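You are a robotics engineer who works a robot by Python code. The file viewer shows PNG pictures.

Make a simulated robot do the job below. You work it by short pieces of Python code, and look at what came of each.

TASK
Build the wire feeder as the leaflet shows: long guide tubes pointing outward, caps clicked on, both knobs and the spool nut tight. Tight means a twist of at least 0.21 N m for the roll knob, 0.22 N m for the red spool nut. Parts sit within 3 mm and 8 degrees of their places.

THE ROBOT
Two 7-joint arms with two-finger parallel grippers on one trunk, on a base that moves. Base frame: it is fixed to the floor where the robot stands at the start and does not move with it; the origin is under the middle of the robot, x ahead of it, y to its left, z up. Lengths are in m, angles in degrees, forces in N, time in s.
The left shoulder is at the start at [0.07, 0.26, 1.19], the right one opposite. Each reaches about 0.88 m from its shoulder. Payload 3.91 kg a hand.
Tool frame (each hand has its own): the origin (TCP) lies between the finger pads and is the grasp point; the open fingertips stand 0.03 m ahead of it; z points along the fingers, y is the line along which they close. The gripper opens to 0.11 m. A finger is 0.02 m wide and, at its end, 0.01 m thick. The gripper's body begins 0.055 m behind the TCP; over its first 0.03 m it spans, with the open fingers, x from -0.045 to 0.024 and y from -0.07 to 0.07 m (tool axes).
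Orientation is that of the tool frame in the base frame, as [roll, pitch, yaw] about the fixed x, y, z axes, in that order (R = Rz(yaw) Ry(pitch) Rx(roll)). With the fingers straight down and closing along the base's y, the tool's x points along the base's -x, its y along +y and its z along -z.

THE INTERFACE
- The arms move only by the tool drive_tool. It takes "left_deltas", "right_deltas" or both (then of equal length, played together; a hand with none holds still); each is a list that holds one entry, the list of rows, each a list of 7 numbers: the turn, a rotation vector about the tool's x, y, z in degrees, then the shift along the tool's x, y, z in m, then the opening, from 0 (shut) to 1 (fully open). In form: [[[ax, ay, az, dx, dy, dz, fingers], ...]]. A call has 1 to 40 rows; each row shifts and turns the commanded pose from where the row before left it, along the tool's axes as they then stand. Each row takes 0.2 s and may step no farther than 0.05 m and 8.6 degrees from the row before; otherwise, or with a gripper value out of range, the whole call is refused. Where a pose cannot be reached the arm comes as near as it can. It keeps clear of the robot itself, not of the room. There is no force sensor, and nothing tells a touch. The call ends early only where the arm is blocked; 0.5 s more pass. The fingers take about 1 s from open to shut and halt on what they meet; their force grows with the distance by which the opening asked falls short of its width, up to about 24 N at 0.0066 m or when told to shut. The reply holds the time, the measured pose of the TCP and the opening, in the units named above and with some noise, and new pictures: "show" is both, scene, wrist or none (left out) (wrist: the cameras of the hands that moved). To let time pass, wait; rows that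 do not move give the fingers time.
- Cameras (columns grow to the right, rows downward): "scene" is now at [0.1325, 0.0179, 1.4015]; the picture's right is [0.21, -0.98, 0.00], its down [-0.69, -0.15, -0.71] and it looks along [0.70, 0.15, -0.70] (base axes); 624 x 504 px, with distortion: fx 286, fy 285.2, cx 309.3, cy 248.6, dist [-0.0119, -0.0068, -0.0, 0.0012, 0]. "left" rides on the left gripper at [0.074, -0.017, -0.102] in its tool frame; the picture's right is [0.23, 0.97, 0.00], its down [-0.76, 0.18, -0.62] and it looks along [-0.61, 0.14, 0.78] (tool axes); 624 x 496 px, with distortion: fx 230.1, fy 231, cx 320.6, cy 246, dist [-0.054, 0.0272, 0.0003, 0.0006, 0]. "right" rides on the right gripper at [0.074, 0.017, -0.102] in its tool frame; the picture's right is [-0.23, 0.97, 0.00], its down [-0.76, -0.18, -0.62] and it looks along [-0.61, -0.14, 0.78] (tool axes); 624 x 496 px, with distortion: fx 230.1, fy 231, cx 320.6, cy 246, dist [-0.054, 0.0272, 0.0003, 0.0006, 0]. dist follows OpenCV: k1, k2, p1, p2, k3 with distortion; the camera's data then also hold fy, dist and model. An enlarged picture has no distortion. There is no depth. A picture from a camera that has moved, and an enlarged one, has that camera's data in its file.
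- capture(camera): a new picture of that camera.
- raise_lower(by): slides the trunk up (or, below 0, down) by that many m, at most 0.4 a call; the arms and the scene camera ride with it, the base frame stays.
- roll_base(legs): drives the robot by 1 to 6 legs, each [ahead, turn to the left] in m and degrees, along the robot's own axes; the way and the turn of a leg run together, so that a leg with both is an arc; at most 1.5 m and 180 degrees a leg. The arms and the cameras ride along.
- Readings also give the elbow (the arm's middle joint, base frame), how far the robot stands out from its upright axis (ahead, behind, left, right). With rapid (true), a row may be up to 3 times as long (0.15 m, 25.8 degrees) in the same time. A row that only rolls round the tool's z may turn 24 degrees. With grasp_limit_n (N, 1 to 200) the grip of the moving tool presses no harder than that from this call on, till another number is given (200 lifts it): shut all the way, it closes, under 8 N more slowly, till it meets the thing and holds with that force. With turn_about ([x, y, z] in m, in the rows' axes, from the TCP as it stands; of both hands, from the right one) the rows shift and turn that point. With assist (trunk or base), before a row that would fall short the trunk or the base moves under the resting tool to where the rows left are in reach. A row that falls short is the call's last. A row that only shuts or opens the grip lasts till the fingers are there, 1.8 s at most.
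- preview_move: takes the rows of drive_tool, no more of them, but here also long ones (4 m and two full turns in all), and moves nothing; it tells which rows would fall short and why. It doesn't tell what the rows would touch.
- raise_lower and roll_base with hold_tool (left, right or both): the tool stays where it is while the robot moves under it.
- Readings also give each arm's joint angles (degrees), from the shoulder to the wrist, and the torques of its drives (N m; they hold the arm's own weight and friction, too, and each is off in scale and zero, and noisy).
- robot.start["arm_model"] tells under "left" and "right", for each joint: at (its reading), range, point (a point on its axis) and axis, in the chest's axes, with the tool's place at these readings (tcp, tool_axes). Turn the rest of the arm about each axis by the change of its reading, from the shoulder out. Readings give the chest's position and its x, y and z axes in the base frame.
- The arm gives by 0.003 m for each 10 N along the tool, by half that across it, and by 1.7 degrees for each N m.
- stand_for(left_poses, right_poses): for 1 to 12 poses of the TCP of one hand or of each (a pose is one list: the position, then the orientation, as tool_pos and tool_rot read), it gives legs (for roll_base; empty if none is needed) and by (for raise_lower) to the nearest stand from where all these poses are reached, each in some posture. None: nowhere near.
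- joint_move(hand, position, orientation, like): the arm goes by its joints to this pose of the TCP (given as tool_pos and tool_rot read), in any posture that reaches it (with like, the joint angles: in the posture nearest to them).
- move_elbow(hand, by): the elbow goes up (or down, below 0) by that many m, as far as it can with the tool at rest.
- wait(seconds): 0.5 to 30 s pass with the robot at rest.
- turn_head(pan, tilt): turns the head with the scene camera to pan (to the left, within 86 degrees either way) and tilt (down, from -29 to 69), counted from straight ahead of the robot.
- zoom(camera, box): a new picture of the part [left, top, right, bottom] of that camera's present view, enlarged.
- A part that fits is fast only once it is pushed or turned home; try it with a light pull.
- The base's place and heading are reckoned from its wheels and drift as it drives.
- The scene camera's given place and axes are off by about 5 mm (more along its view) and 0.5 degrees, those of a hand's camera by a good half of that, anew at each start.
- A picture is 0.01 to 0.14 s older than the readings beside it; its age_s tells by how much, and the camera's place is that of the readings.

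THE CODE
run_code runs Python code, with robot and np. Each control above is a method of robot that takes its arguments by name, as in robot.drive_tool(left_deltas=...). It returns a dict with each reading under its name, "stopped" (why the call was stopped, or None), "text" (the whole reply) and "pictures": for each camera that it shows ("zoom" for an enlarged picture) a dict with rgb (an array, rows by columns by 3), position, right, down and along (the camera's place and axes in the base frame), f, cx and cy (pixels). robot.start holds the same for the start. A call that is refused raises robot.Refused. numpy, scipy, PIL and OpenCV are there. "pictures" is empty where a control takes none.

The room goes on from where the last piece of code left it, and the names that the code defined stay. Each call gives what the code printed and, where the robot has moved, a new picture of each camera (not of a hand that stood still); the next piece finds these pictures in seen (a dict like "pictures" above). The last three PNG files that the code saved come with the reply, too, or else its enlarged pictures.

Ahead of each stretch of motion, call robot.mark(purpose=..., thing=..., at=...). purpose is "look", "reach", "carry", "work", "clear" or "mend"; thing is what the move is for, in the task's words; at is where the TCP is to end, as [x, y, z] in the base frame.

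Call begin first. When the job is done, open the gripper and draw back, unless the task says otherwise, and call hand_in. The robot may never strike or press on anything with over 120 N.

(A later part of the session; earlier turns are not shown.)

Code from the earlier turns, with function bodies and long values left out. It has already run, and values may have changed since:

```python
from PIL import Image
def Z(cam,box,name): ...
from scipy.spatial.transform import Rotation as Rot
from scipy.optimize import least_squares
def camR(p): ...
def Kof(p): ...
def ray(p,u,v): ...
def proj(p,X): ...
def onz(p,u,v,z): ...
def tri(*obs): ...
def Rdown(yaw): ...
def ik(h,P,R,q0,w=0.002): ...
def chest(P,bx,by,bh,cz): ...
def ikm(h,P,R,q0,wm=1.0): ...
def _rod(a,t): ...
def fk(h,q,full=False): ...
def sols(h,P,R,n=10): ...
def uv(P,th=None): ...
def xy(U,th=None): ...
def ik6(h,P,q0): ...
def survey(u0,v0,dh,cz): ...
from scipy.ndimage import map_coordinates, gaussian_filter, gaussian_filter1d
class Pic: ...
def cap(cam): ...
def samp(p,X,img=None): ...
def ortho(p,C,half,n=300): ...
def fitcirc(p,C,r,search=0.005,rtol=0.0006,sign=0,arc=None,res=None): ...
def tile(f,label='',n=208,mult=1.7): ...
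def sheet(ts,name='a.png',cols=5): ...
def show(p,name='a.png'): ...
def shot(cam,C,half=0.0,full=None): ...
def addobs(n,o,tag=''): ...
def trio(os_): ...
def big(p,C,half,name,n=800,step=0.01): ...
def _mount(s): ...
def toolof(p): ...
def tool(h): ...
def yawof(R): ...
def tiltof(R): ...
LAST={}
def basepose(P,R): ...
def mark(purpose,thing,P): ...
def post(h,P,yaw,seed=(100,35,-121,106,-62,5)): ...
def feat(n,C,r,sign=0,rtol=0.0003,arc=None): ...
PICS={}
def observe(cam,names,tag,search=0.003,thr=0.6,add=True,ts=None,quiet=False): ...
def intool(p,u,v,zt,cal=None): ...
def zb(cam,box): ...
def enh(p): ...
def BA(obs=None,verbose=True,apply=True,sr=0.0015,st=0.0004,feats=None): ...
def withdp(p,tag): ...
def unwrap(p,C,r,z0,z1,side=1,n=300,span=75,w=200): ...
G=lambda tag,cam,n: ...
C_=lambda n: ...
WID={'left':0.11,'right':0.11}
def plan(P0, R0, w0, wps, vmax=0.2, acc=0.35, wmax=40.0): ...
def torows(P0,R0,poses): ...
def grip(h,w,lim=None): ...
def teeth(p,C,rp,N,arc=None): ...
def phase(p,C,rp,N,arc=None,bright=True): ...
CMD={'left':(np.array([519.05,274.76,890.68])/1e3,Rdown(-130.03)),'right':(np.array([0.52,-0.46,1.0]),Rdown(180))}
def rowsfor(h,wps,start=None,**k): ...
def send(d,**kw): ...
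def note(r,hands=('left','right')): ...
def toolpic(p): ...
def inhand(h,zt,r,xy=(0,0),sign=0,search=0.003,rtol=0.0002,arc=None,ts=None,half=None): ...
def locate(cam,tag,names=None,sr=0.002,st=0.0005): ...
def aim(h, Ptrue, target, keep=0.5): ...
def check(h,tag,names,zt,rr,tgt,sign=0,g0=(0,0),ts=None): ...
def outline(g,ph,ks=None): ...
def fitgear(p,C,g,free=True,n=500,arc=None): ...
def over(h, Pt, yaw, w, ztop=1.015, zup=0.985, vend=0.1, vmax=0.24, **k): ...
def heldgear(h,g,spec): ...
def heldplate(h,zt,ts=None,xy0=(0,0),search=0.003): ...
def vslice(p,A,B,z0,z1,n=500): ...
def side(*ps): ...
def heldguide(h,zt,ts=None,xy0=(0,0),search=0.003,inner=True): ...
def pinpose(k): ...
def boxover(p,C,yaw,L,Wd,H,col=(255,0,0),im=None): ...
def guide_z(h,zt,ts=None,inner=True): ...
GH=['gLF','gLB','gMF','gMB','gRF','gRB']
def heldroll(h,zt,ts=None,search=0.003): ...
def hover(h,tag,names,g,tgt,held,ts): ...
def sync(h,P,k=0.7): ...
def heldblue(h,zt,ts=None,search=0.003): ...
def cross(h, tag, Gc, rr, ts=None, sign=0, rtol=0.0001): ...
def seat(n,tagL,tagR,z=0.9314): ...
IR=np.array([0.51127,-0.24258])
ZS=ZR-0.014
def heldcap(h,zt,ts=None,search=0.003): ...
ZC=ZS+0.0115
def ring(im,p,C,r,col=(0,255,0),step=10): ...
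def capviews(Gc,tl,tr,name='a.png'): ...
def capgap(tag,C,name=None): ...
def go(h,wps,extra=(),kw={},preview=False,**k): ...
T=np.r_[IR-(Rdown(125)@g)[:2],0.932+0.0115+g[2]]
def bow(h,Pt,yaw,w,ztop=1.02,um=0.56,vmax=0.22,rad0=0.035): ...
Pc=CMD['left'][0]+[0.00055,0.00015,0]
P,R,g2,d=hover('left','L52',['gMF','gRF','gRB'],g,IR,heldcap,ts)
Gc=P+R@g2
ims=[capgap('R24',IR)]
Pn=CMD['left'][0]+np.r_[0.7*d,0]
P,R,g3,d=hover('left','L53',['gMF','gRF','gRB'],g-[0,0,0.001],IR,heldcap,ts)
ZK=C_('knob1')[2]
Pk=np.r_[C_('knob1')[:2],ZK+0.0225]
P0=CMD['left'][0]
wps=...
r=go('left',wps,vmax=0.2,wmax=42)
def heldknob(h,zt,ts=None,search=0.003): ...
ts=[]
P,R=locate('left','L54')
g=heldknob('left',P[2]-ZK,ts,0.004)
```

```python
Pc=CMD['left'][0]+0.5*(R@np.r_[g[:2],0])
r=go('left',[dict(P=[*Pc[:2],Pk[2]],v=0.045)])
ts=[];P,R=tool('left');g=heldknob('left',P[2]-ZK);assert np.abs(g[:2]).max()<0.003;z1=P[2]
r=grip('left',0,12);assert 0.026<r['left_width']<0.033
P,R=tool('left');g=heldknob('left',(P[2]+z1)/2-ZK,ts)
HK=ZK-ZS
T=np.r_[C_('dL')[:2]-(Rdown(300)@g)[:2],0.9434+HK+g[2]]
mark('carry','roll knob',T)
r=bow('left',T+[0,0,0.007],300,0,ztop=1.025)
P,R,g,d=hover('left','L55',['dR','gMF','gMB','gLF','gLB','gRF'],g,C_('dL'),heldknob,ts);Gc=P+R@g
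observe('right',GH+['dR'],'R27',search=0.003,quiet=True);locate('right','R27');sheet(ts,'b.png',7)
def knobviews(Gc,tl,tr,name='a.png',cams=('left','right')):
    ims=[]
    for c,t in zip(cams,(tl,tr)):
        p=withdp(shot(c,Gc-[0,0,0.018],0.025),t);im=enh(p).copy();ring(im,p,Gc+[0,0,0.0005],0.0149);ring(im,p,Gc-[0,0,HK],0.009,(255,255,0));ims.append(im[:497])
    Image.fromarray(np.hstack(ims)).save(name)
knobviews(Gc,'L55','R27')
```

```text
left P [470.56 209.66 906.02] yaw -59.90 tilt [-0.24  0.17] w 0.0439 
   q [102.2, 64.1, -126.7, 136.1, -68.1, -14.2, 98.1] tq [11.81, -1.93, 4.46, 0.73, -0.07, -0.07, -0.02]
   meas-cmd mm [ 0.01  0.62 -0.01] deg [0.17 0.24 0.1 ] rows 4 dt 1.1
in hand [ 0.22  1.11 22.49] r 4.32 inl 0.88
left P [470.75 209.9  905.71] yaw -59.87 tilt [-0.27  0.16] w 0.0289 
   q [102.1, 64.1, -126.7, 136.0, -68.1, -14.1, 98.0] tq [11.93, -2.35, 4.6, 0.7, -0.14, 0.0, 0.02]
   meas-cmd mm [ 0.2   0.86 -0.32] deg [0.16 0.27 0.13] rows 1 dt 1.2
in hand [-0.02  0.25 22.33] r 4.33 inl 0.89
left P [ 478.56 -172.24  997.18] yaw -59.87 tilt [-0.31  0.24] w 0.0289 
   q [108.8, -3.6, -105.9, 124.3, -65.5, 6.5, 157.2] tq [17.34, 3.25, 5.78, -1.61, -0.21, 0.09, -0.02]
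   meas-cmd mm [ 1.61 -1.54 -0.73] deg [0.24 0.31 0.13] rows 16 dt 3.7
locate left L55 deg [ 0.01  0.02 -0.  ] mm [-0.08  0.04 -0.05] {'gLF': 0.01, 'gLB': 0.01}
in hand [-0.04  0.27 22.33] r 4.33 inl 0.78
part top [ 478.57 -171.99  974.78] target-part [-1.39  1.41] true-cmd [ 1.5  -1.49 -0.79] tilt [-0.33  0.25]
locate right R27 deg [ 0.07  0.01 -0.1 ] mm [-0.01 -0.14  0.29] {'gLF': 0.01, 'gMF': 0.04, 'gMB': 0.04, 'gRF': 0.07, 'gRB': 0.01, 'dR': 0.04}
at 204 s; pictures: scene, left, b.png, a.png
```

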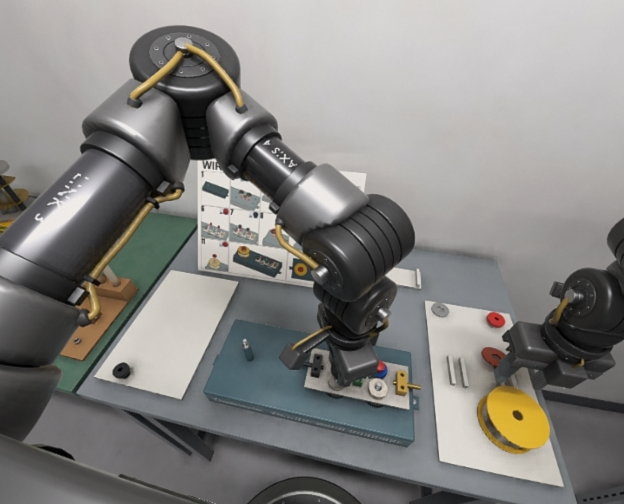

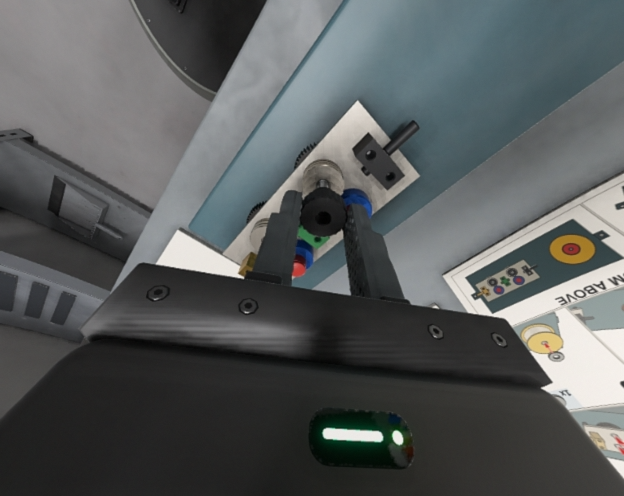

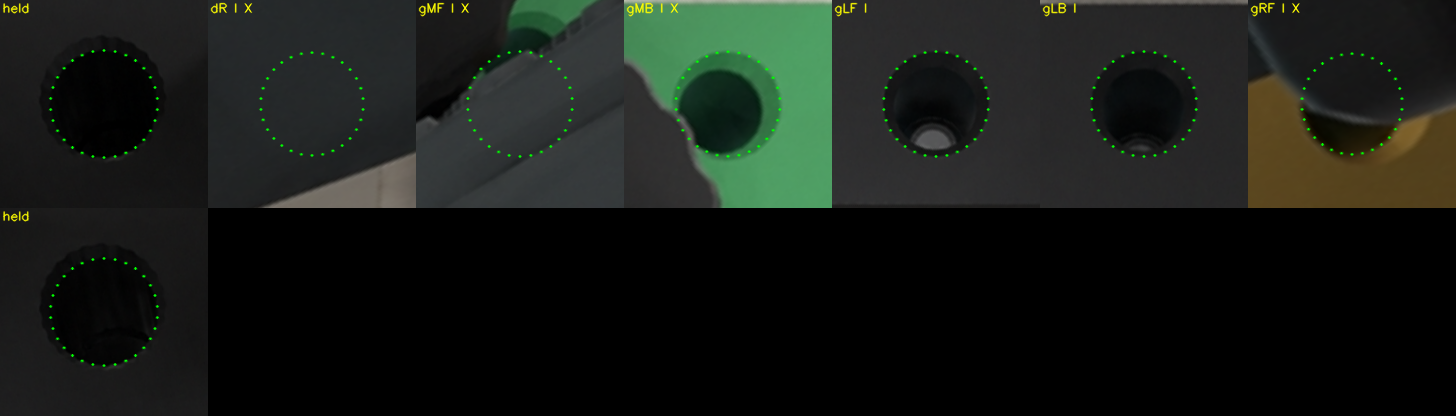

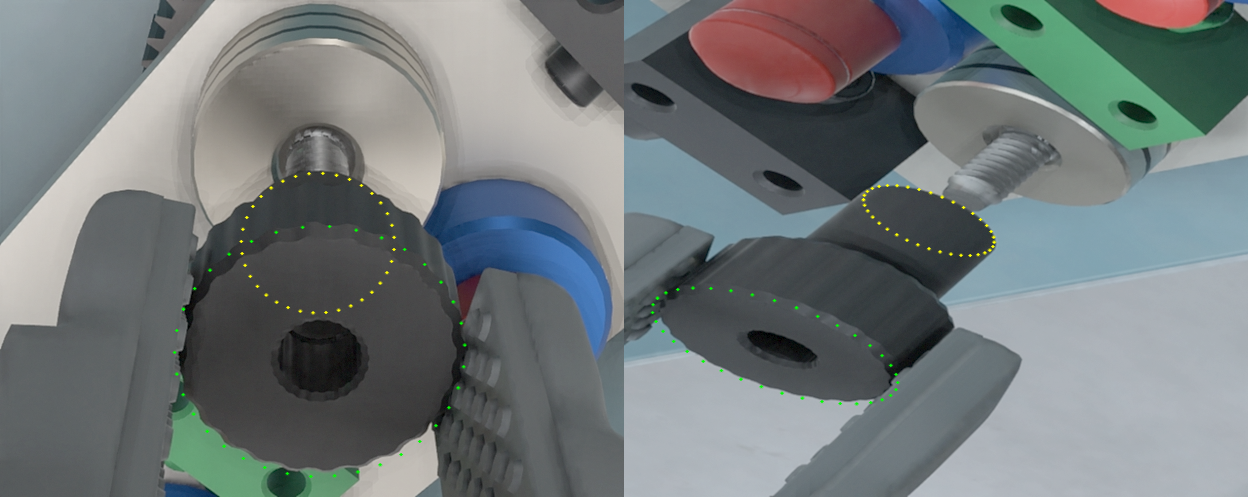

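```python
CMD['left']=(CMD['left'][0]+0.9*(P-CMD['left'][0]),Rot.from_rotvec(0.85*Rot.from_matrix(R@CMD['left'][1].T).as_rotvec()).as_matrix()@CMD['left'][1])
T=np.r_[C_('dL')[:2]-(Rdown(300)@g)[:2],0.9434+HK+g[2]]
r=go('left',[dict(P=T+[0,0,0.003],yaw=300,rad=0.001,v=0.025),dict(P=T-[0,0,0.004],v=0.015)])
ts=[];P,R,g2,d=hover('left','L56',['gMB','gLF','gLB'],g,C_('dL'),heldknob,ts);Gc=P+R@g2;print('knob bottom',(Gc[2]-HK)*1e3)
observe('right',GH+['dR'],'R28',search=0.003,quiet=True);locate('right','R28');knobviews(Gc,'L56','R28')
def knobgap(tag,C,cam='right',z0=0.928,z1=0.950):
    p=withdp(shot(cam,np.r_[C[:2],0.94],0.015),tag);return unwrap(p,np.r_[C[:2],0],0.009,z0,z1,n=440,span=70,w=300)
sheet([knobgap('R28',C_('dL'))],'b.png')
```

```text
left P [ 476.02 -170.54  985.89] yaw -60.01 tilt [ 0.35 -0.18] w 0.0289 
   q [107.6, -3.9, -106.8, 125.0, -65.4, 4.0, 157.9] tq [16.55, 2.46, 5.33, -1.51, -0.12, -0.08, -0.02]
   meas-cmd mm [-0.91  0.15 -1.02] deg [-0.18 -0.35 -0.01] rows 4 dt 1.2
locate left L56 deg [-0.05 -0.07  0.02] mm [ 0.23 -0.09  0.46] {'gMB': 0.03, 'gLF': 0.02, 'gLB': 0.04}
in hand [-0.05  0.25 22.33] r 4.35 inl 0.56
part top [ 476.78 -170.7   964.13] target-part [0.39 0.11] true-cmd [-0.54 -0.   -0.45] tilt [ 0.41 -0.23]
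knob bottom 938.9531723640567
locate right R28 deg [ 0.07 -0.   -0.1 ] mm [ 0.06 -0.15  0.25] {'gMF': 0.03, 'gMB': 0.06, 'gRF': 0.06, 'gRB': 0.02, 'dR': 0.04}
at 205 s; pictures: scene, left, a.png, b.png
```

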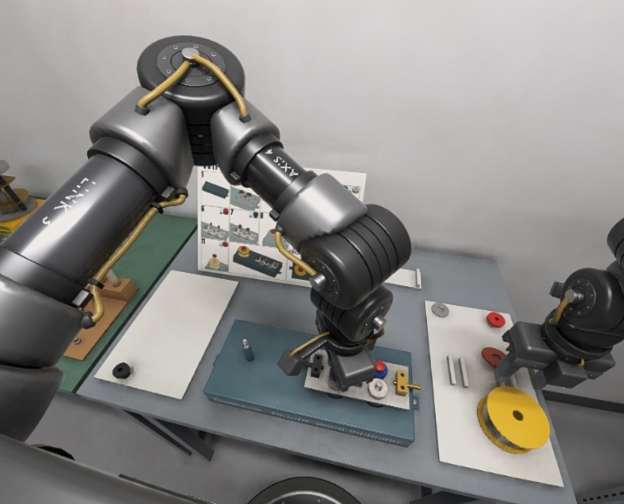

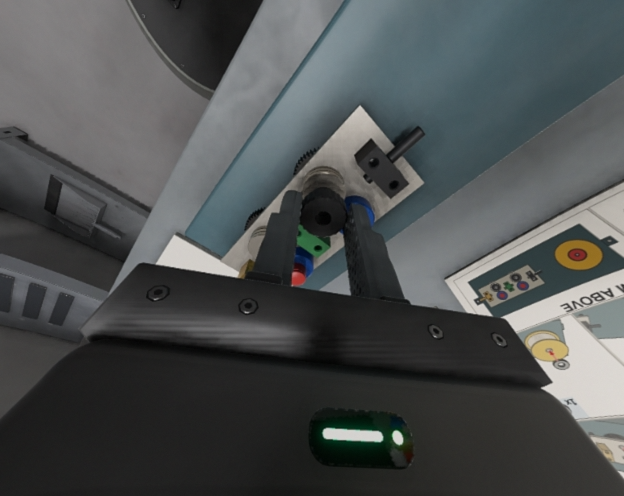

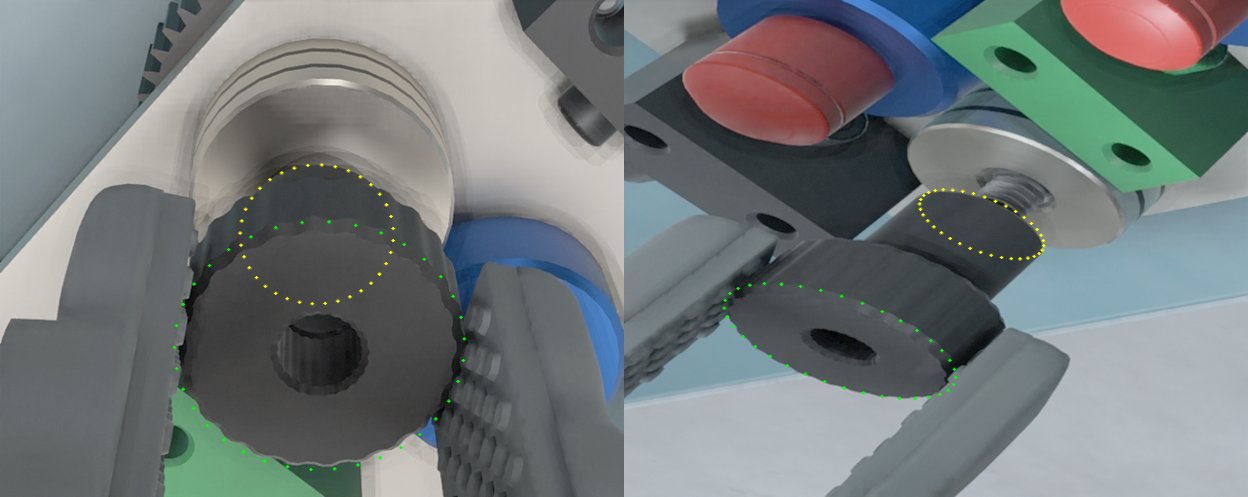

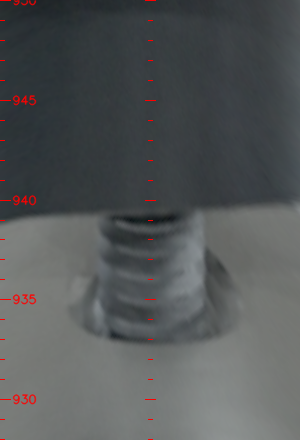

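```python
Pc=CMD['left'][0]+[0.0002,0.0,-0.004]
r=go('left',[dict(P=Pc,R=Rot.from_rotvec([0.1,0.15,0],degrees=True).as_matrix()@CMD['left'][1],v=0.012)])
ts=[];P,R,g2,d=hover('left','L57',['gMB','gLF','gLB'],g,C_('dL'),heldknob,ts);Gc=P+R@g2;print('knob bottom',(Gc[2]-HK)*1e3)
observe('right',GH+['dR'],'R29',search=0.003,quiet=True);locate('right','R29');sheet([knobgap('R29',C_('dL'))],'b.png')
```

```text
left P [ 477.29 -169.64  984.53] yaw -59.94 tilt [ 0.28 -0.19] w 0.0289 
   q [107.2, -4.0, -107.1, 124.8, -65.5, 3.7, 157.6] tq [15.45, 2.37, 4.9, -1.71, 0.1, -0.19, -0.03]
   meas-cmd mm [0.16 1.05 1.62] deg [-0.29 -0.43  0.06] rows 2 dt 0.9
locate left L57 deg [-0.07  0.05 -0.03] mm [-0.21 -0.78 -0.36] {'gMB': 0.03, 'gLF': 0.05, 'gLB': 0.02}
in hand [ 0.09  0.27 22.33] r 4.30 inl 0.49
part top [ 477.24 -170.46  961.87] target-part [-0.06 -0.13] true-cmd [-0.16  0.11  1.29] tilt [ 0.22 -0.26]
knob bottom 936.6875430821174
locate right R29 deg [ 0.07  0.01 -0.1 ] mm [ 0.05 -0.14  0.28] {'gMF': 0.03, 'gMB': 0.05, 'gRF': 0.07, 'gRB': 0.01, 'dR': 0.03}
at 206 s; pictures: scene, b.png
```

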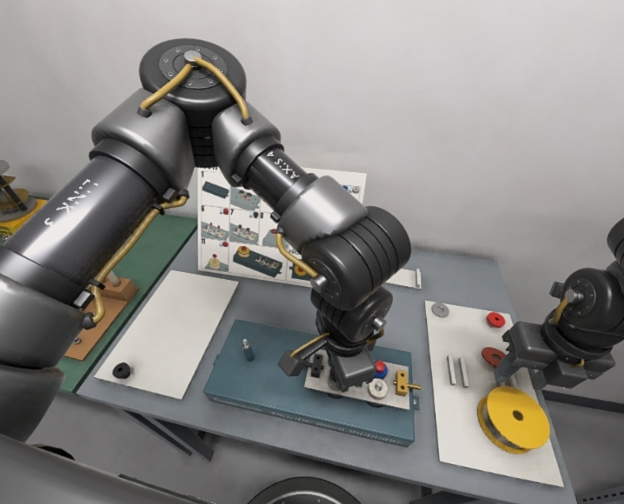

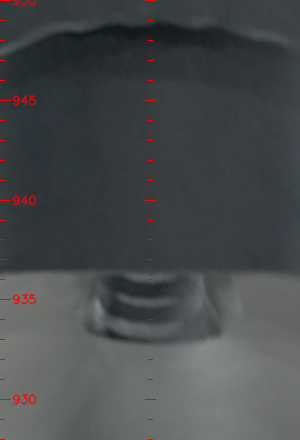

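```python
def rollrows(h,ang,w=None,mx=23.5):
    n=int(np.ceil(abs(ang)/mx+0.999)) if abs(ang)>mx*0.6 else 1
    s=np.ones(n)
    if n>=3: s[0]=s[-1]=0.5
    s=s/s.sum()*ang;return [[0,0,float(a),0,0,0,(WID[h] if w is None else w)/0.11] for a in s]
def gapz(tag,C,cam='right',z0=0.9295,z1=0.942,r_=0.009):
    p=withdp(shot(cam,np.r_[C[:2],(z0+z1)/2],0.015),tag);t=p.pose()[1];a0=np.arctan2(t[1]-C[1],t[0]-C[0]);zs=np.arange(z0,z1,0.00005);out=[]
    for a in np.radians(np.r_[-65:-39:5,40:66:5]):
        v=samp(p,np.stack([np.full_like(zs,C[0]+r_*np.cos(a0+a)),np.full_like(zs,C[1]+r_*np.sin(a0+a)),zs],-1)[None]).mean(-1)[0];gr=gaussian_filter1d(v,2,order=1);out.append(zs[np.argmin(gr)])
    return np.median(out)*1e3,np.round(np.array(out)*1e3,1)
NT=[29]
def rsee(C,ims=None):
    NT[0]+=1;tag='R%d'%NT[0];observe('right',GH+['dR'],tag,search=0.003,quiet=True);locate('right',tag);z=gapz(tag,C);print('gap z',z)
    if ims is not None: ims.append(knobgap(tag,C))
    return tag
print(gapz('R29',C_('dL')))
mark('work','roll knob',np.r_[C_('dL')[:2],0.979])
r=send({'left':rollrows('left',170)})
ims=[];rsee(C_('dL'),ims);sheet(ims,'b.png')
ts=[];P,R,g2,d=hover('left','L58',['dR','gMF','gMB','gRF','gRB'],g,C_('dL'),heldknob,ts)
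```

```text
(np.float64(936.3499999999992), array([936.3, 936.3, 936.4, 936.4, 936.4, 936.4, 936.4, 936.3, 936.3, 936.3, 936.2, 936.1]))
left P [ 477.13 -171.08  983.61] yaw 130.06 tilt [ 0.15 -0.05] w 0.0289 
   q [111.5, -5.7, -112.4, 124.6, -58.1, 4.4, -12.1] tq [15.81, 2.19, 4.86, -0.23, 0.05, 0.59, -0.04]
   meas-cmd mm [ 0.01 -0.39  0.7 ] deg [-0.15 -0.3   0.06] rows 9 dt 2.3
locate right R30 deg [ 0.06  0.02 -0.09] mm [ 0.04 -0.17  0.3 ] {'gMF': 0.04, 'gMB': 0.06, 'gRF': 0.05, 'gRB': 0.01, 'dR': 0.04}
gap z (np.float64(935.7749999999994), array([935.7, 935.8, 935.8, 935.8, 935.8, 935.8, 935.7, 935.7, 935.8, 935.7, 935.7, 935.7]))
locate left L58 deg [ 0.06 -0.02 -0.05] mm [0.16 0.54 0.05] {'dR': 0.01, 'gMF': 0.02, 'gMB': 0.03, 'gRF': 0.02, 'gRB': 0.01}
in hand [ 0.14 -0.31 22.33] r 4.31 inl 0.29
part top [ 477.75 -170.28  961.36] target-part [-0.58 -0.31] true-cmd [0.23 0.31 0.78] tilt [0.17 0.02]
at 208 s; pictures: scene, left, b.png
```

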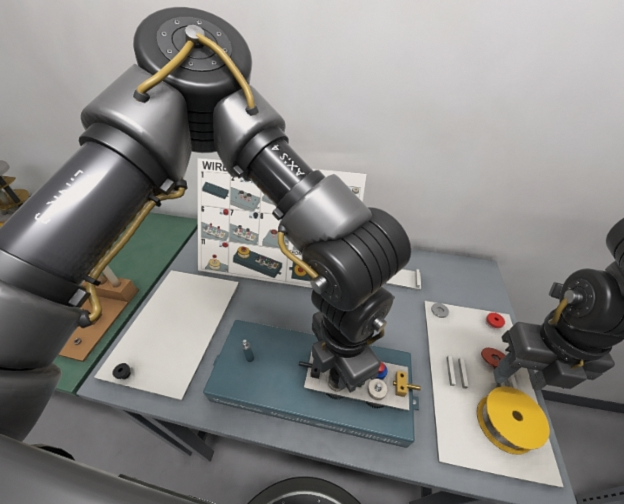

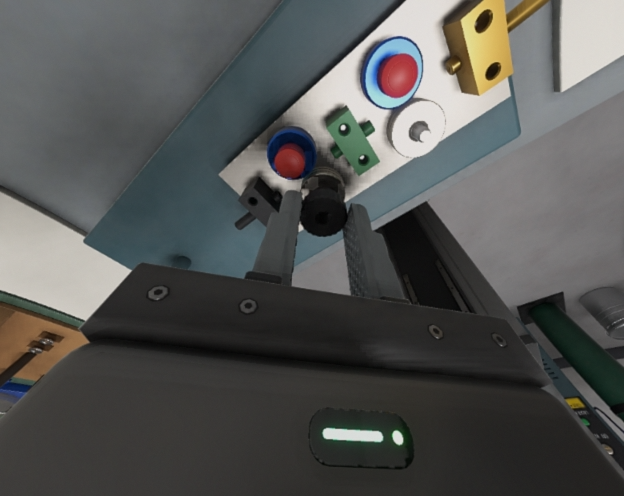

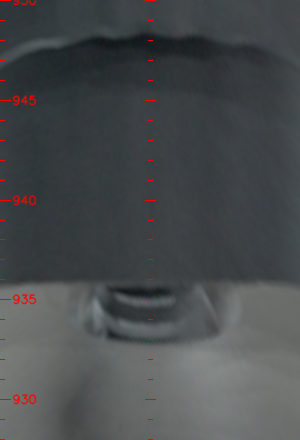

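```python
def stroke(ang,w,dz=0.0):
    s=np.sign(ang);a=abs(ang);e=min(8.4,a/2);n=int(np.ceil((a-2*e)/23.8));o=w/0.11
    return [[0,0,float(s*e),0,0,dz/2,o]]+[[0,0,float(s*(a-2*e)/n),0,0,0,o] for _ in range(n)]+[[0,0,float(s*e),0,0,dz/2,o]]
PITCH=0.00125
def j7(h): return LAST[h+'_joint angles'][6]
def cw_room(h): return j7(h)+160 if h=='left' else 160-j7(h)
def ccw_room(h): return 160-j7(h) if h=='left' else j7(h)+160
def turn(h,a,lim): 
    r=send({h:stroke(a,0,PITCH*a/360)},grasp_limit_n=lim);assert 'out of reach' not in r['text'];return r
def rewind(h,a,wopen,lim,shift=(0,0,0)):
    rows=[[0,0,0,0,0,0,wopen/0.11]]+stroke(-a,wopen);R=CMD[h][1]@Rot.from_euler('z',-a,degrees=True).as_matrix();rows[-1][3:6]=[float(x) for x in R.T@np.array(shift,float)]
    r=send({h:rows+[[0,0,0,0,0,0,wopen/0.11],[0,0,0,0,0,0,0]]},grasp_limit_n=lim);assert 'out of reach' not in r['text'];return r
tot=170;a=cw_room('left');r=turn('left',a,12);tot+=a;ims=[];rsee(C_('dL'),ims)
r=rewind('left',ccw_room('left'),0.039,12);rsee(C_('dL'),ims)
ts=[];P,R,g2,d=hover('left','L59',['gMB','gLF','gLB'],g,C_('dL'),heldknob,ts);sheet(ims,'b.png');print(tot)
```

```text
left P [ 477.15 -171.72  982.39] yaw -17.79 tilt [ 0.04 -0.32] w 0.0289 
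   q [114.9, -7.4, -116.9, 124.9, -51.8, 4.4, -159.4] tq [14.97, 1.94, 4.55, -0.71, 0.67, 0.33, -0.02]
   meas-cmd mm [ 0.03 -1.03 -0.01] deg [-0.42 -0.19  0.11] rows 8 dt 2.0
locate right R31 deg [ 0.06 -0.   -0.1 ] mm [ 0.08 -0.13  0.26] {'gLF': 0.01, 'gMF': 0.05, 'gMB': 0.06, 'gRF': 0.05, 'gRB': 0.01, 'dR': 0.05}
gap z (np.float64(935.2249999999993), array([935.1, 935.2, 935.2, 935.3, 935.3, 935.3, 935.2, 935.2, 935.2, 935.2, 935.3, 935.1]))
left P [ 476.79 -171.51  982.65] yaw -58.15 tilt [0.   0.17] w 0.0288 
   q [107.1, -4.3, -107.6, 124.4, -65.2, 4.0, 159.2] tq [16.3, 1.32, 5.66, -1.14, 0.4, 0.25, 0.02]
   meas-cmd mm [-0.34 -0.82  0.25] deg [ 0.07 -0.15  0.35] rows 18 dt 5.1
locate right R32 deg [ 0.07  0.   -0.09] mm [ 0.07 -0.16  0.24] {'gMF': 0.04, 'gMB': 0.05, 'gRF': 0.05, 'gRB': 0.02, 'dR': 0.02}
gap z (np.float64(935.2499999999993), array([935.2, 935.3, 935.3, 935.3, 935.3, 935.3, 935.2, 935.2, 935.2, 935.2, 935.2, 935.1]))
locate left L59 deg [0.08 0.01 0.03] mm [ 0.15  0.37 -0.35] {'gMB': 0.03, 'gLF': 0.02, 'gLB': 0.02}
in hand [-0.33  0.43 22.33] r 4.35 inl 0.51
part top [ 477.49 -170.93  959.88] target-part [-0.31  0.35] true-cmd [-0.17 -0.29 -0.18] tilt [-0.01  0.25]
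317.9
at 215 s; pictures: scene, left, b.png
```

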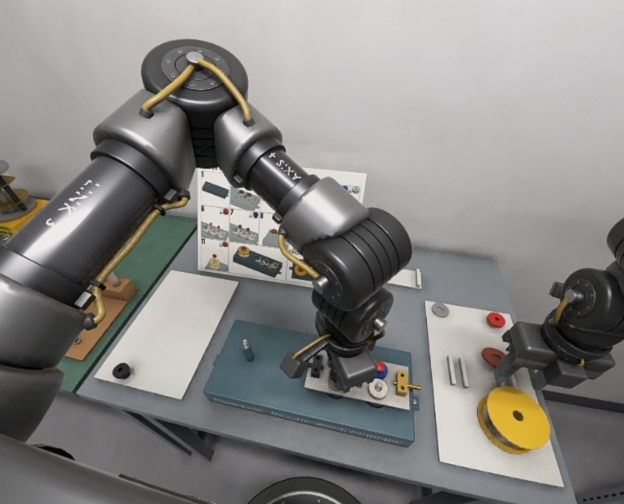

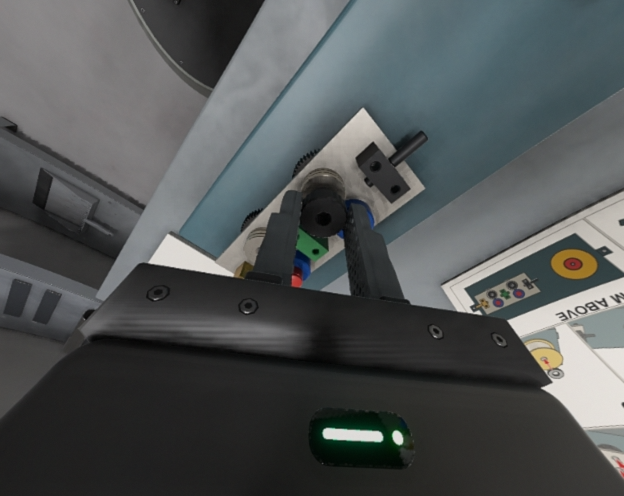

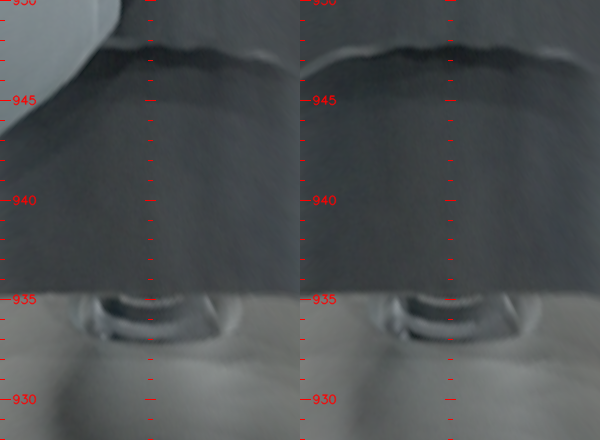

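```python
ims=[]
for k in range(3):
    a=cw_room('left');r=turn('left',a,12);tot+=a;tag=rsee(C_('dL'),ims);tq=LAST['left_joint torques'][6];print('>>> total',tot,'tq7',tq)
    if abs(tq)>0.12: break
    r=rewind('left',ccw_room('left'),0.039,12,(0,0.0002,0) if k==0 else (0,0,0))
sheet(ims,'b.png')
```

```text
left P [ 478.06 -171.66  981.19] yaw -17.74 tilt [-0.1  -0.12] w 0.0288 
   q [115.5, -7.8, -117.5, 124.7, -50.9, 4.8, -159.3] tq [15.95, 2.37, 5.31, -0.76, 0.5, 0.18, -0.01]
   meas-cmd mm [ 0.95 -0.98 -0.1 ] deg [-0.22 -0.05 -0.04] rows 15 dt 3.4
locate right R33 deg [ 0.07  0.01 -0.09] mm [-0.04 -0.15  0.27] {'gLF': 0.04, 'gMF': 0.04, 'gMB': 0.05, 'gRF': 0.05, 'gRB': 0.02, 'dR': 0.04}
gap z (np.float64(934.1499999999995), array([934.1, 934.1, 934.1, 934.2, 934.2, 934.3, 934.1, 934.1, 934.2, 934.1, 934.1, 934. ]))
>>> total 637.0999999999999 tq7 -0.01
left P [ 476.26 -169.78  981.46] yaw -58.24 tilt [0.26 0.19] w 0.0288 
   q [106.5, -4.2, -107.4, 124.4, -65.8, 3.3, 159.1] tq [16.56, 1.52, 6.06, -0.59, 0.28, 0.15, 0.05]
   meas-cmd mm [-0.88  0.7   0.18] deg [ 0.09 -0.41  0.16] rows 18 dt 5.0
left P [ 476.84 -170.41  980.5 ] yaw -17.29 tilt [ 0.15 -0.1 ] w 0.0287 
   q [115.2, -7.8, -117.4, 124.9, -51.1, 4.3, -158.8] tq [15.74, 2.42, 5.21, -0.99, 0.54, 0.43, 0.03]
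   meas-cmd mm [-0.31  0.07  0.32] deg [-0.2  -0.3   0.21] rows 15 dt 3.5
locate right R34 deg [ 0.08  0.   -0.07] mm [ 0.05 -0.15  0.25] {'gMF': 0.05, 'gMB': 0.04, 'gRF': 0.05, 'gRB': 0.01, 'dR': 0.03}
gap z (np.float64(933.0749999999997), array([933. , 933. , 933.1, 933.1, 933.1, 933.1, 933.1, 933. , 933.1, 933. , 933. , 932.9]))
>>> total 956.1999999999999 tq7 0.03
left P [ 477.71 -171.16  979.8 ] yaw -58.74 tilt [0.12 0.12] w 0.0291 
   q [106.2, -4.3, -107.4, 124.2, -65.9, 3.2, 158.5] tq [16.82, 1.22, 6.49, -0.85, 0.43, 0.16, 0.0]
   meas-cmd mm [ 0.56 -0.68 -0.38] deg [ 0.02 -0.27 -0.04] rows 18 dt 4.8
left P [ 477.53 -171.52  978.33] yaw -17.22 tilt [-0.07 -0.15] w 0.0291 
   q [114.8, -7.7, -117.5, 124.6, -51.3, 4.3, -159.0] tq [15.0, 3.28, 4.49, 0.12, 0.45, 0.57, -0.04]
   meas-cmd mm [ 0.39 -1.04 -0.75] deg [-0.25 -0.08 -0.02] rows 15 dt 3.4
locate right R35 deg [ 0.07  0.   -0.09] mm [ 0.07 -0.15  0.25] {'gMF': 0.02, 'gMB': 0.07, 'gRF': 0.05, 'gRB': 0.03, 'dR': 0.03}
gap z (np.float64(931.9999999999998), array([931.9, 932. , 932. , 932. , 932.1, 932. , 932.1, 932. , 932. , 931.9, 931.8, 931.8]))
>>> total 1274.6999999999998 tq7 -0.04
left P [ 476.45 -171.35  979.02] yaw -57.85 tilt [ 0.22 -0.01] w 0.0292 
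   q [106.0, -4.3, -107.8, 124.3, -65.6, 2.7, 159.5] tq [16.08, 1.53, 5.77, -1.04, 0.38, 0.26, 0.0]
   meas-cmd mm [-0.69 -0.86 -0.06] deg [-0.11 -0.37  0.35] rows 18 dt 5.0
at 240 s; pictures: scene, left, b.png
```

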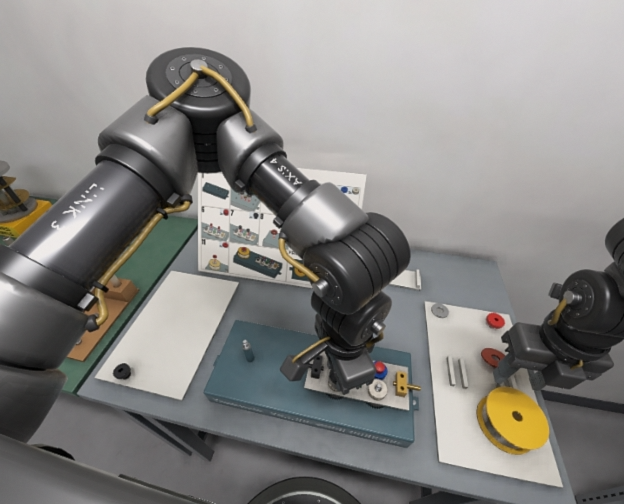

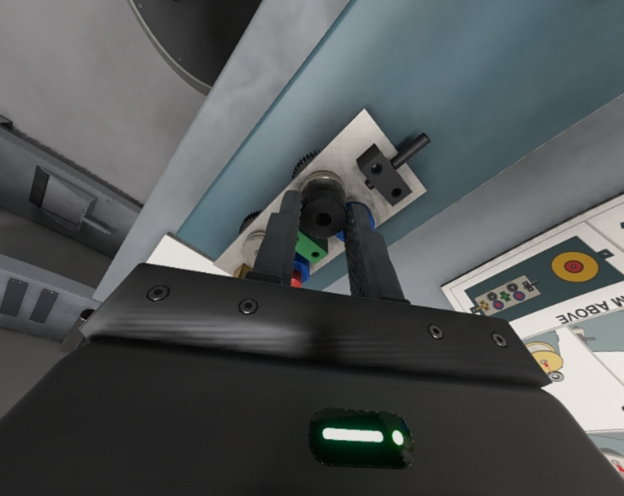

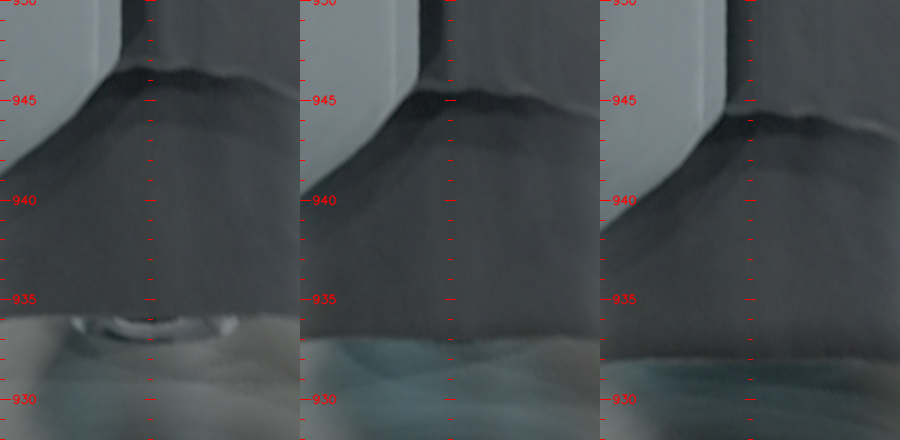

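```python
def flute(h,g,r_=0.0143,N=24,dz=-0.0008,show_=None):
    f=cap(h);P,R=toolof(f);p=toolpic(shot(h,P+R@g,r_*1.2,f));o=fitcirc(p,[-g[0],g[1],-g[2]],0.0043,search=0.0015,rtol=0.0001,sign=1)
    an=np.radians(np.arange(-60,60,0.25));rr=r_+np.linspace(-0.0012,0.0014,53)
    X=np.stack([-g[0]+np.outer(rr,np.cos(an)),g[1]+np.outer(rr,np.sin(an)),np.full((53,len(an)),-g[2]-dz)],-1);im=samp(p,X)
    return (255*(np.repeat(im,2,0).clip(0,255)/255)**0.6).astype(np.uint8)
def tq7(h): return LAST[h+'_joint torques'][6]
fl_=[flute('left',g)]
r=turn('left',125,12);tot+=125;print('>>>',tot,tq7('left'));fl_.append(flute('left',g))
for k in range(6):
    if abs(tq7('left'))>0.12: break
    r=send({'left':[[0,0,10.,0,0,0,0],[0,0,10.,0,0,0,0]]});tot+=20;print('>>>',tot,tq7('left'));fl_.append(flute('left',g))
ims=[];rsee(C_('dL'),ims);Image.fromarray(np.vstack(fl_)).save('a.png');sheet(ims,'b.png')
```

```text
left P [ 477.9  -171.31  977.96] yaw 176.91 tilt [ 0.38 -0.25] w 0.0292 
   q [109.4, -5.3, -111.1, 124.5, -60.6, 3.3, 34.6] tq [15.9, 1.2, 5.54, -0.09, 0.56, 0.37, -0.02]
   meas-cmd mm [ 0.76 -0.83 -0.68] deg [-0.35 -0.53  0.11] rows 7 dt 1.8
>>> 1399.6999999999998 -0.02
left P [ 478.21 -170.09  977.76] yaw 156.96 tilt [ 0.02 -0.08] w 0.0292 
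   q [109.8, -5.5, -112.4, 124.2, -59.1, 3.4, 14.3] tq [15.7, 2.86, 5.36, -0.25, 0.04, 0.5, 0.01]
   meas-cmd mm [ 1.07  0.39 -0.88] deg [-0.18 -0.17  0.16] rows 2 dt 0.9
>>> 1419.6999999999998 0.01
left P [ 476.93 -169.64  976.45] yaw 136.97 tilt [ 0.04 -0.15] w 0.0291 
   q [110.0, -5.7, -112.6, 124.3, -58.8, 3.4, -5.5] tq [16.76, 2.47, 5.01, -0.45, -0.03, 0.16, -0.04]
   meas-cmd mm [-0.21  0.85 -2.19] deg [-0.25 -0.19  0.17] rows 2 dt 0.7
>>> 1439.6999999999998 -0.04
left P [ 476.14 -168.6   978.3 ] yaw 117.29 tilt [0.02 0.02] w 0.0289 
   q [111.3, -6.0, -113.4, 124.6, -57.4, 3.9, -24.8] tq [16.91, 1.76, 6.72, -1.45, 0.87, -0.06, -0.2]
   meas-cmd mm [-1.    1.88 -0.34] deg [-0.08 -0.17  0.49] rows 2 dt 0.8
>>> 1459.6999999999998 -0.2
locate right R36 deg [ 0.07  0.01 -0.09] mm [ 0.   -0.17  0.21] {'gLB': 0.02, 'gMF': 0.06, 'gRF': 0.06, 'gRB': 0.01, 'dR': 0.03}
gap z (np.float64(931.4499999999998), array([931.2, 931.3, 931.4, 931.5, 931.5, 931.5, 931.5, 931.5, 929.6, 931.4, 931.2, 931.3]))
at 244 s; pictures: scene, left, a.png, b.png
```

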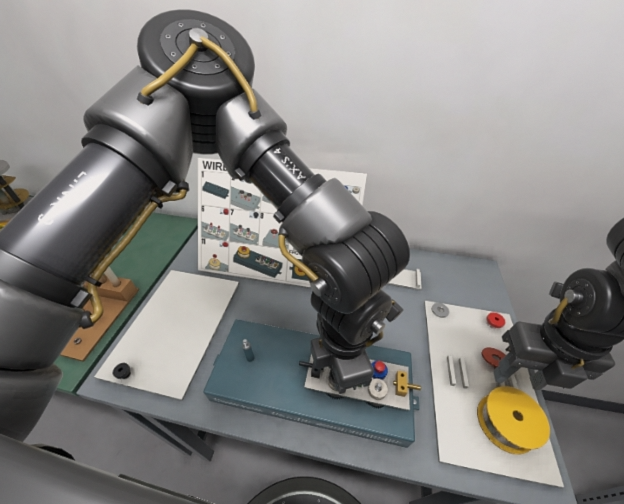

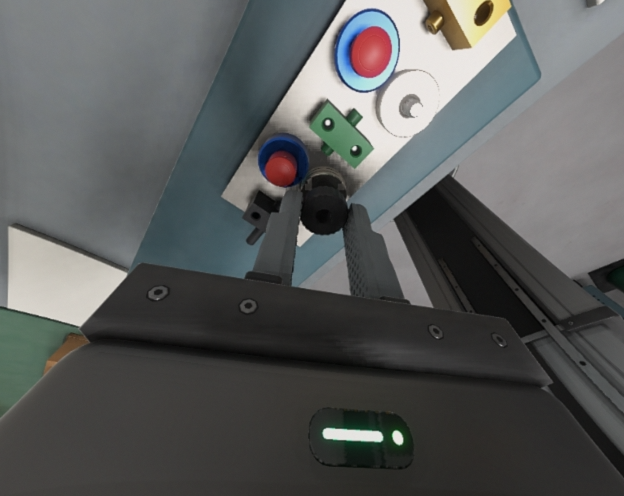

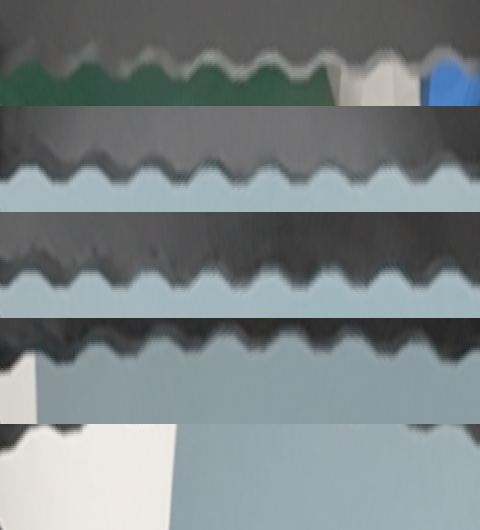

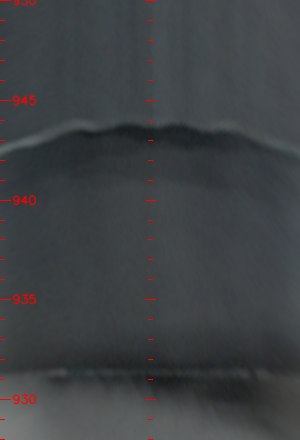

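```python
r=send({'left':[[0,0,0,0,0,0,0.036/0.11],[0,0,0,0,0,0,0.036/0.11]]},grasp_limit_n=200);t0_=tq7('left')
ts=[];P,R,g2,d=hover('left','L60',['dR','gMF','gMB','gRF','gRB'],g,C_('dL'),heldknob,ts)
off=C_('dL')[:2]-(P+R@np.array([0,0.00025,g[2]]))[:2];print('off',off*1e3,'TCP z',P[2])
sh=R.T@np.r_[off,0] if np.linalg.norm(off)>0.0006 else np.zeros(3)
r=send({'left':[[0,0,0,float(sh[0]),float(sh[1]),0,0]]});fl_=[flute('left',g)];print('zero',t0_,tq7('left'))
for k in range(3):
    r=send({'left':[[0,0,4.,0,0,0,0]]});print('>>>',(k+1)*4,tq7('left'));fl_.append(flute('left',g))
    if abs(tq7('left'))>0.3: break
Image.fromarray(np.vstack(fl_)).save('a.png');side(shot('left',np.r_[C_('dL')[:2],0.955],0.025),shot('right',np.r_[0.49,-0.17,0.948],0.03)).save('b.png')
```

```text
left P [ 475.8  -170.66  979.25] yaw 117.19 tilt [0.06 0.1 ] w 0.0358 
   q [111.4, -6.2, -113.2, 124.5, -57.4, 4.1, -24.8] tq [16.19, 3.53, 5.07, -1.43, -0.12, -0.05, 0.02]
   meas-cmd mm [-1.34 -0.17  0.61] deg [-0.   -0.21  0.39] rows 2 dt 1.0
locate left L60 deg [ 0.08 -0.01 -0.01] mm [-0.02  0.48 -0.27] {'dR': 0.01, 'gMF': 0.02, 'gMB': 0.0, 'gRF': 0.03}
in hand [ 1.17 -1.4  22.33] r 4.41 inl 0.32
part top [ 477.61 -170.37  956.72] target-part [-0.44 -0.22] true-cmd [-1.34  0.45  0.41] tilt [0.07 0.18]
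off [ 1.5645 -0.5116] TCP z 0.9790490887597175
left P [ 477.82 -170.61  979.92] yaw 117.12 tilt [0.02 0.14] w 0.0287 
   q [111.4, -6.1, -113.3, 124.3, -57.5, 4.2, -25.1] tq [16.73, 2.74, 5.02, -1.84, -0.13, -0.02, 0.01]
   meas-cmd mm [-0.88  0.4   1.29] deg [ 0.04 -0.17  0.32] rows 1 dt 0.7
zero 0.02 0.01
left P [ 477.07 -170.46  978.49] yaw 113.34 tilt [-0.07  0.22] w 0.0286 
   q [111.4, -6.3, -113.4, 124.1, -57.5, 4.4, -29.0] tq [17.44, 2.47, 5.76, -2.08, 0.26, -0.46, -0.26]
   meas-cmd mm [-1.63  0.54 -0.15] deg [ 0.12 -0.08  0.54] rows 1 dt 0.6
>>> 4 -0.26
left P [ 477.49 -169.69  977.61] yaw 109.77 tilt [ 0.12 -0.1 ] w 0.0288 
   q [111.4, -6.1, -113.4, 124.3, -57.3, 4.1, -32.6] tq [17.28, 3.02, 5.87, -1.92, 0.3, -0.5, -0.26]
   meas-cmd mm [-1.21  1.32 -1.03] deg [-0.2  -0.27  0.97] rows 1 dt 0.5
>>> 8 -0.26
left P [ 477.45 -171.8   978.51] yaw 105.68 tilt [0.01 0.18] w 0.0285 
   q [111.5, -6.2, -113.5, 124.1, -57.3, 4.3, -36.7] tq [16.96, 2.9, 5.8, -2.14, 0.29, -0.34, -0.24]
   meas-cmd mm [-1.26 -0.8  -0.13] deg [ 0.09 -0.17  0.88] rows 1 dt 0.6
>>> 12 -0.24
at 248 s; pictures: scene, left, a.png, b.png
```

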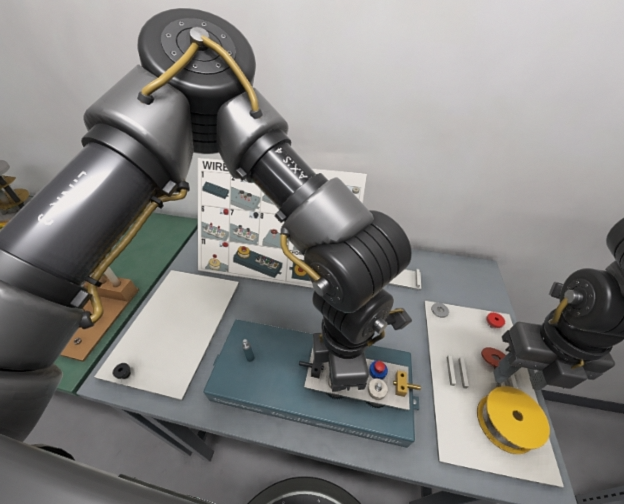

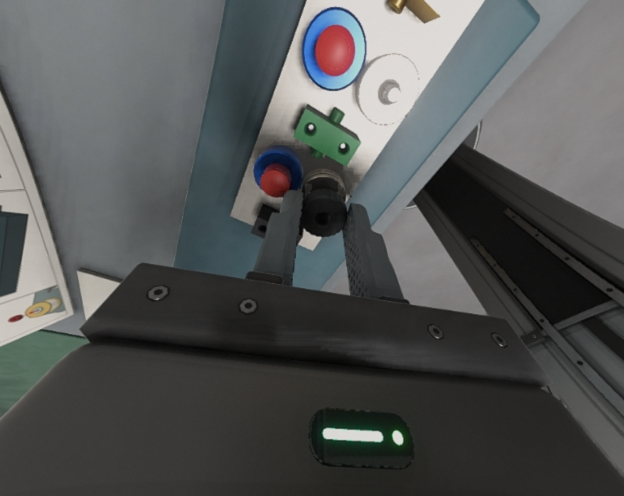

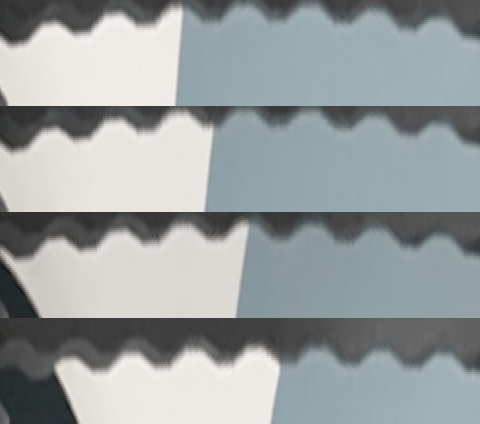

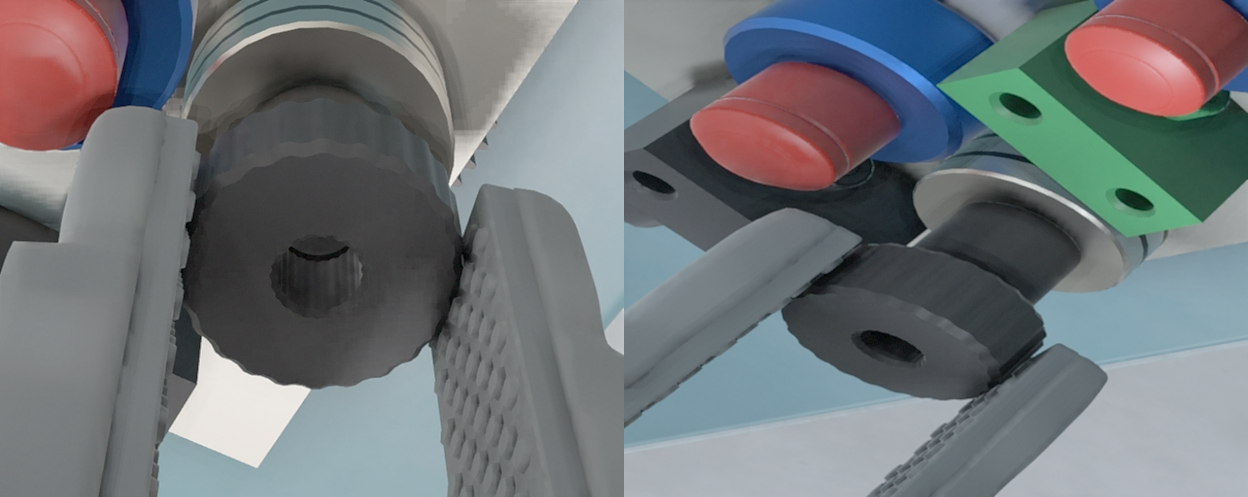

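```python
def flutefit(h,g,ro=0.01465,amp=0.00028,N=24,dz=-0.0004,arc=(-52,52)):
    f=cap(h);P,R=toolof(f);p=toolpic(shot(h,P+R@g,ro*1.3,f))
    an=np.radians(np.arange(arc[0],arc[1],0.5));rr=ro+np.linspace(-0.003,0.003,121);c=np.array([-g[0],g[1]])
    X=np.stack([c[0]+np.outer(rr,np.cos(an)),c[1]+np.outer(rr,np.sin(an)),np.full((121,len(an)),-g[2]-dz)],-1);im=np.sqrt(samp(p,X).clip(0))
    gr=np.sqrt((gaussian_filter1d(im,1.5,axis=0,order=1)**2).sum(-1));re=rr[gr.argmax(0)];Q=c+re[:,None]*np.c_[np.cos(an),np.sin(an)]
    def f_(x):
        d=Q-x[:2]*1e-3;return (np.linalg.norm(d,axis=1)-ro-amp*np.cos(N*(np.arctan2(d[:,1],d[:,0])-np.radians(x[2]))))*1e3
    best=min((least_squares(f_,[c[0]*1e3+dx,c[1]*1e3,ph],loss='cauchy',f_scale=0.08) for ph in np.arange(0,360/N,360/N/4) for dx in(-1,0,1)),key=lambda s:s.cost)
    x=best.x;print('flutes: centre',np.round([-x[0],x[1]],2),'phase %.2f'%(x[2]%(360/N)),'res %.3f'%np.median(np.abs(best.fun)));return x[2]%(360/N)
flutefit('left',g)
for k in range(2):
    r=send({'left':[[0,0,3.,0,0,0,0],[0,0,3.,0,0,0,0]]});print('>>>',tq7('left'));flutefit('left',g)
```

```text
flutes: centre [0.3  0.22] phase 11.60 res 0.039
left P [ 477.46 -171.59  978.03] yaw 99.62 tilt [0.07 0.05] w 0.0287 
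   q [111.5, -6.3, -113.5, 124.1, -57.1, 4.2, -42.8] tq [17.11, 3.59, 4.3, -0.64, -0.43, 0.16, -0.18]
   meas-cmd mm [-1.24 -0.59 -0.61] deg [-0.05 -0.22  0.82] rows 2 dt 0.6
>>> -0.18
flutes: centre [-0.66  0.16] phase 2.62 res 0.051
left P [ 478.47 -173.    977.1 ] yaw 93.29 tilt [ 0.11 -0.05] w 0.0286 
   q [111.6, -6.3, -113.6, 124.2, -57.0, 4.2, -49.0] tq [17.1, 3.49, 4.82, -1.08, -0.2, -0.05, -0.14]
   meas-cmd mm [-0.23 -2.   -1.53] deg [-0.15 -0.26  0.49] rows 2 dt 0.8
>>> -0.14
flutes: centre [-0.23  0.17] phase 8.89 res 0.048
at 249 s; pictures: scene, left, 1994_zoom.png, 1999_zoom.png, 2004_zoom.png
```

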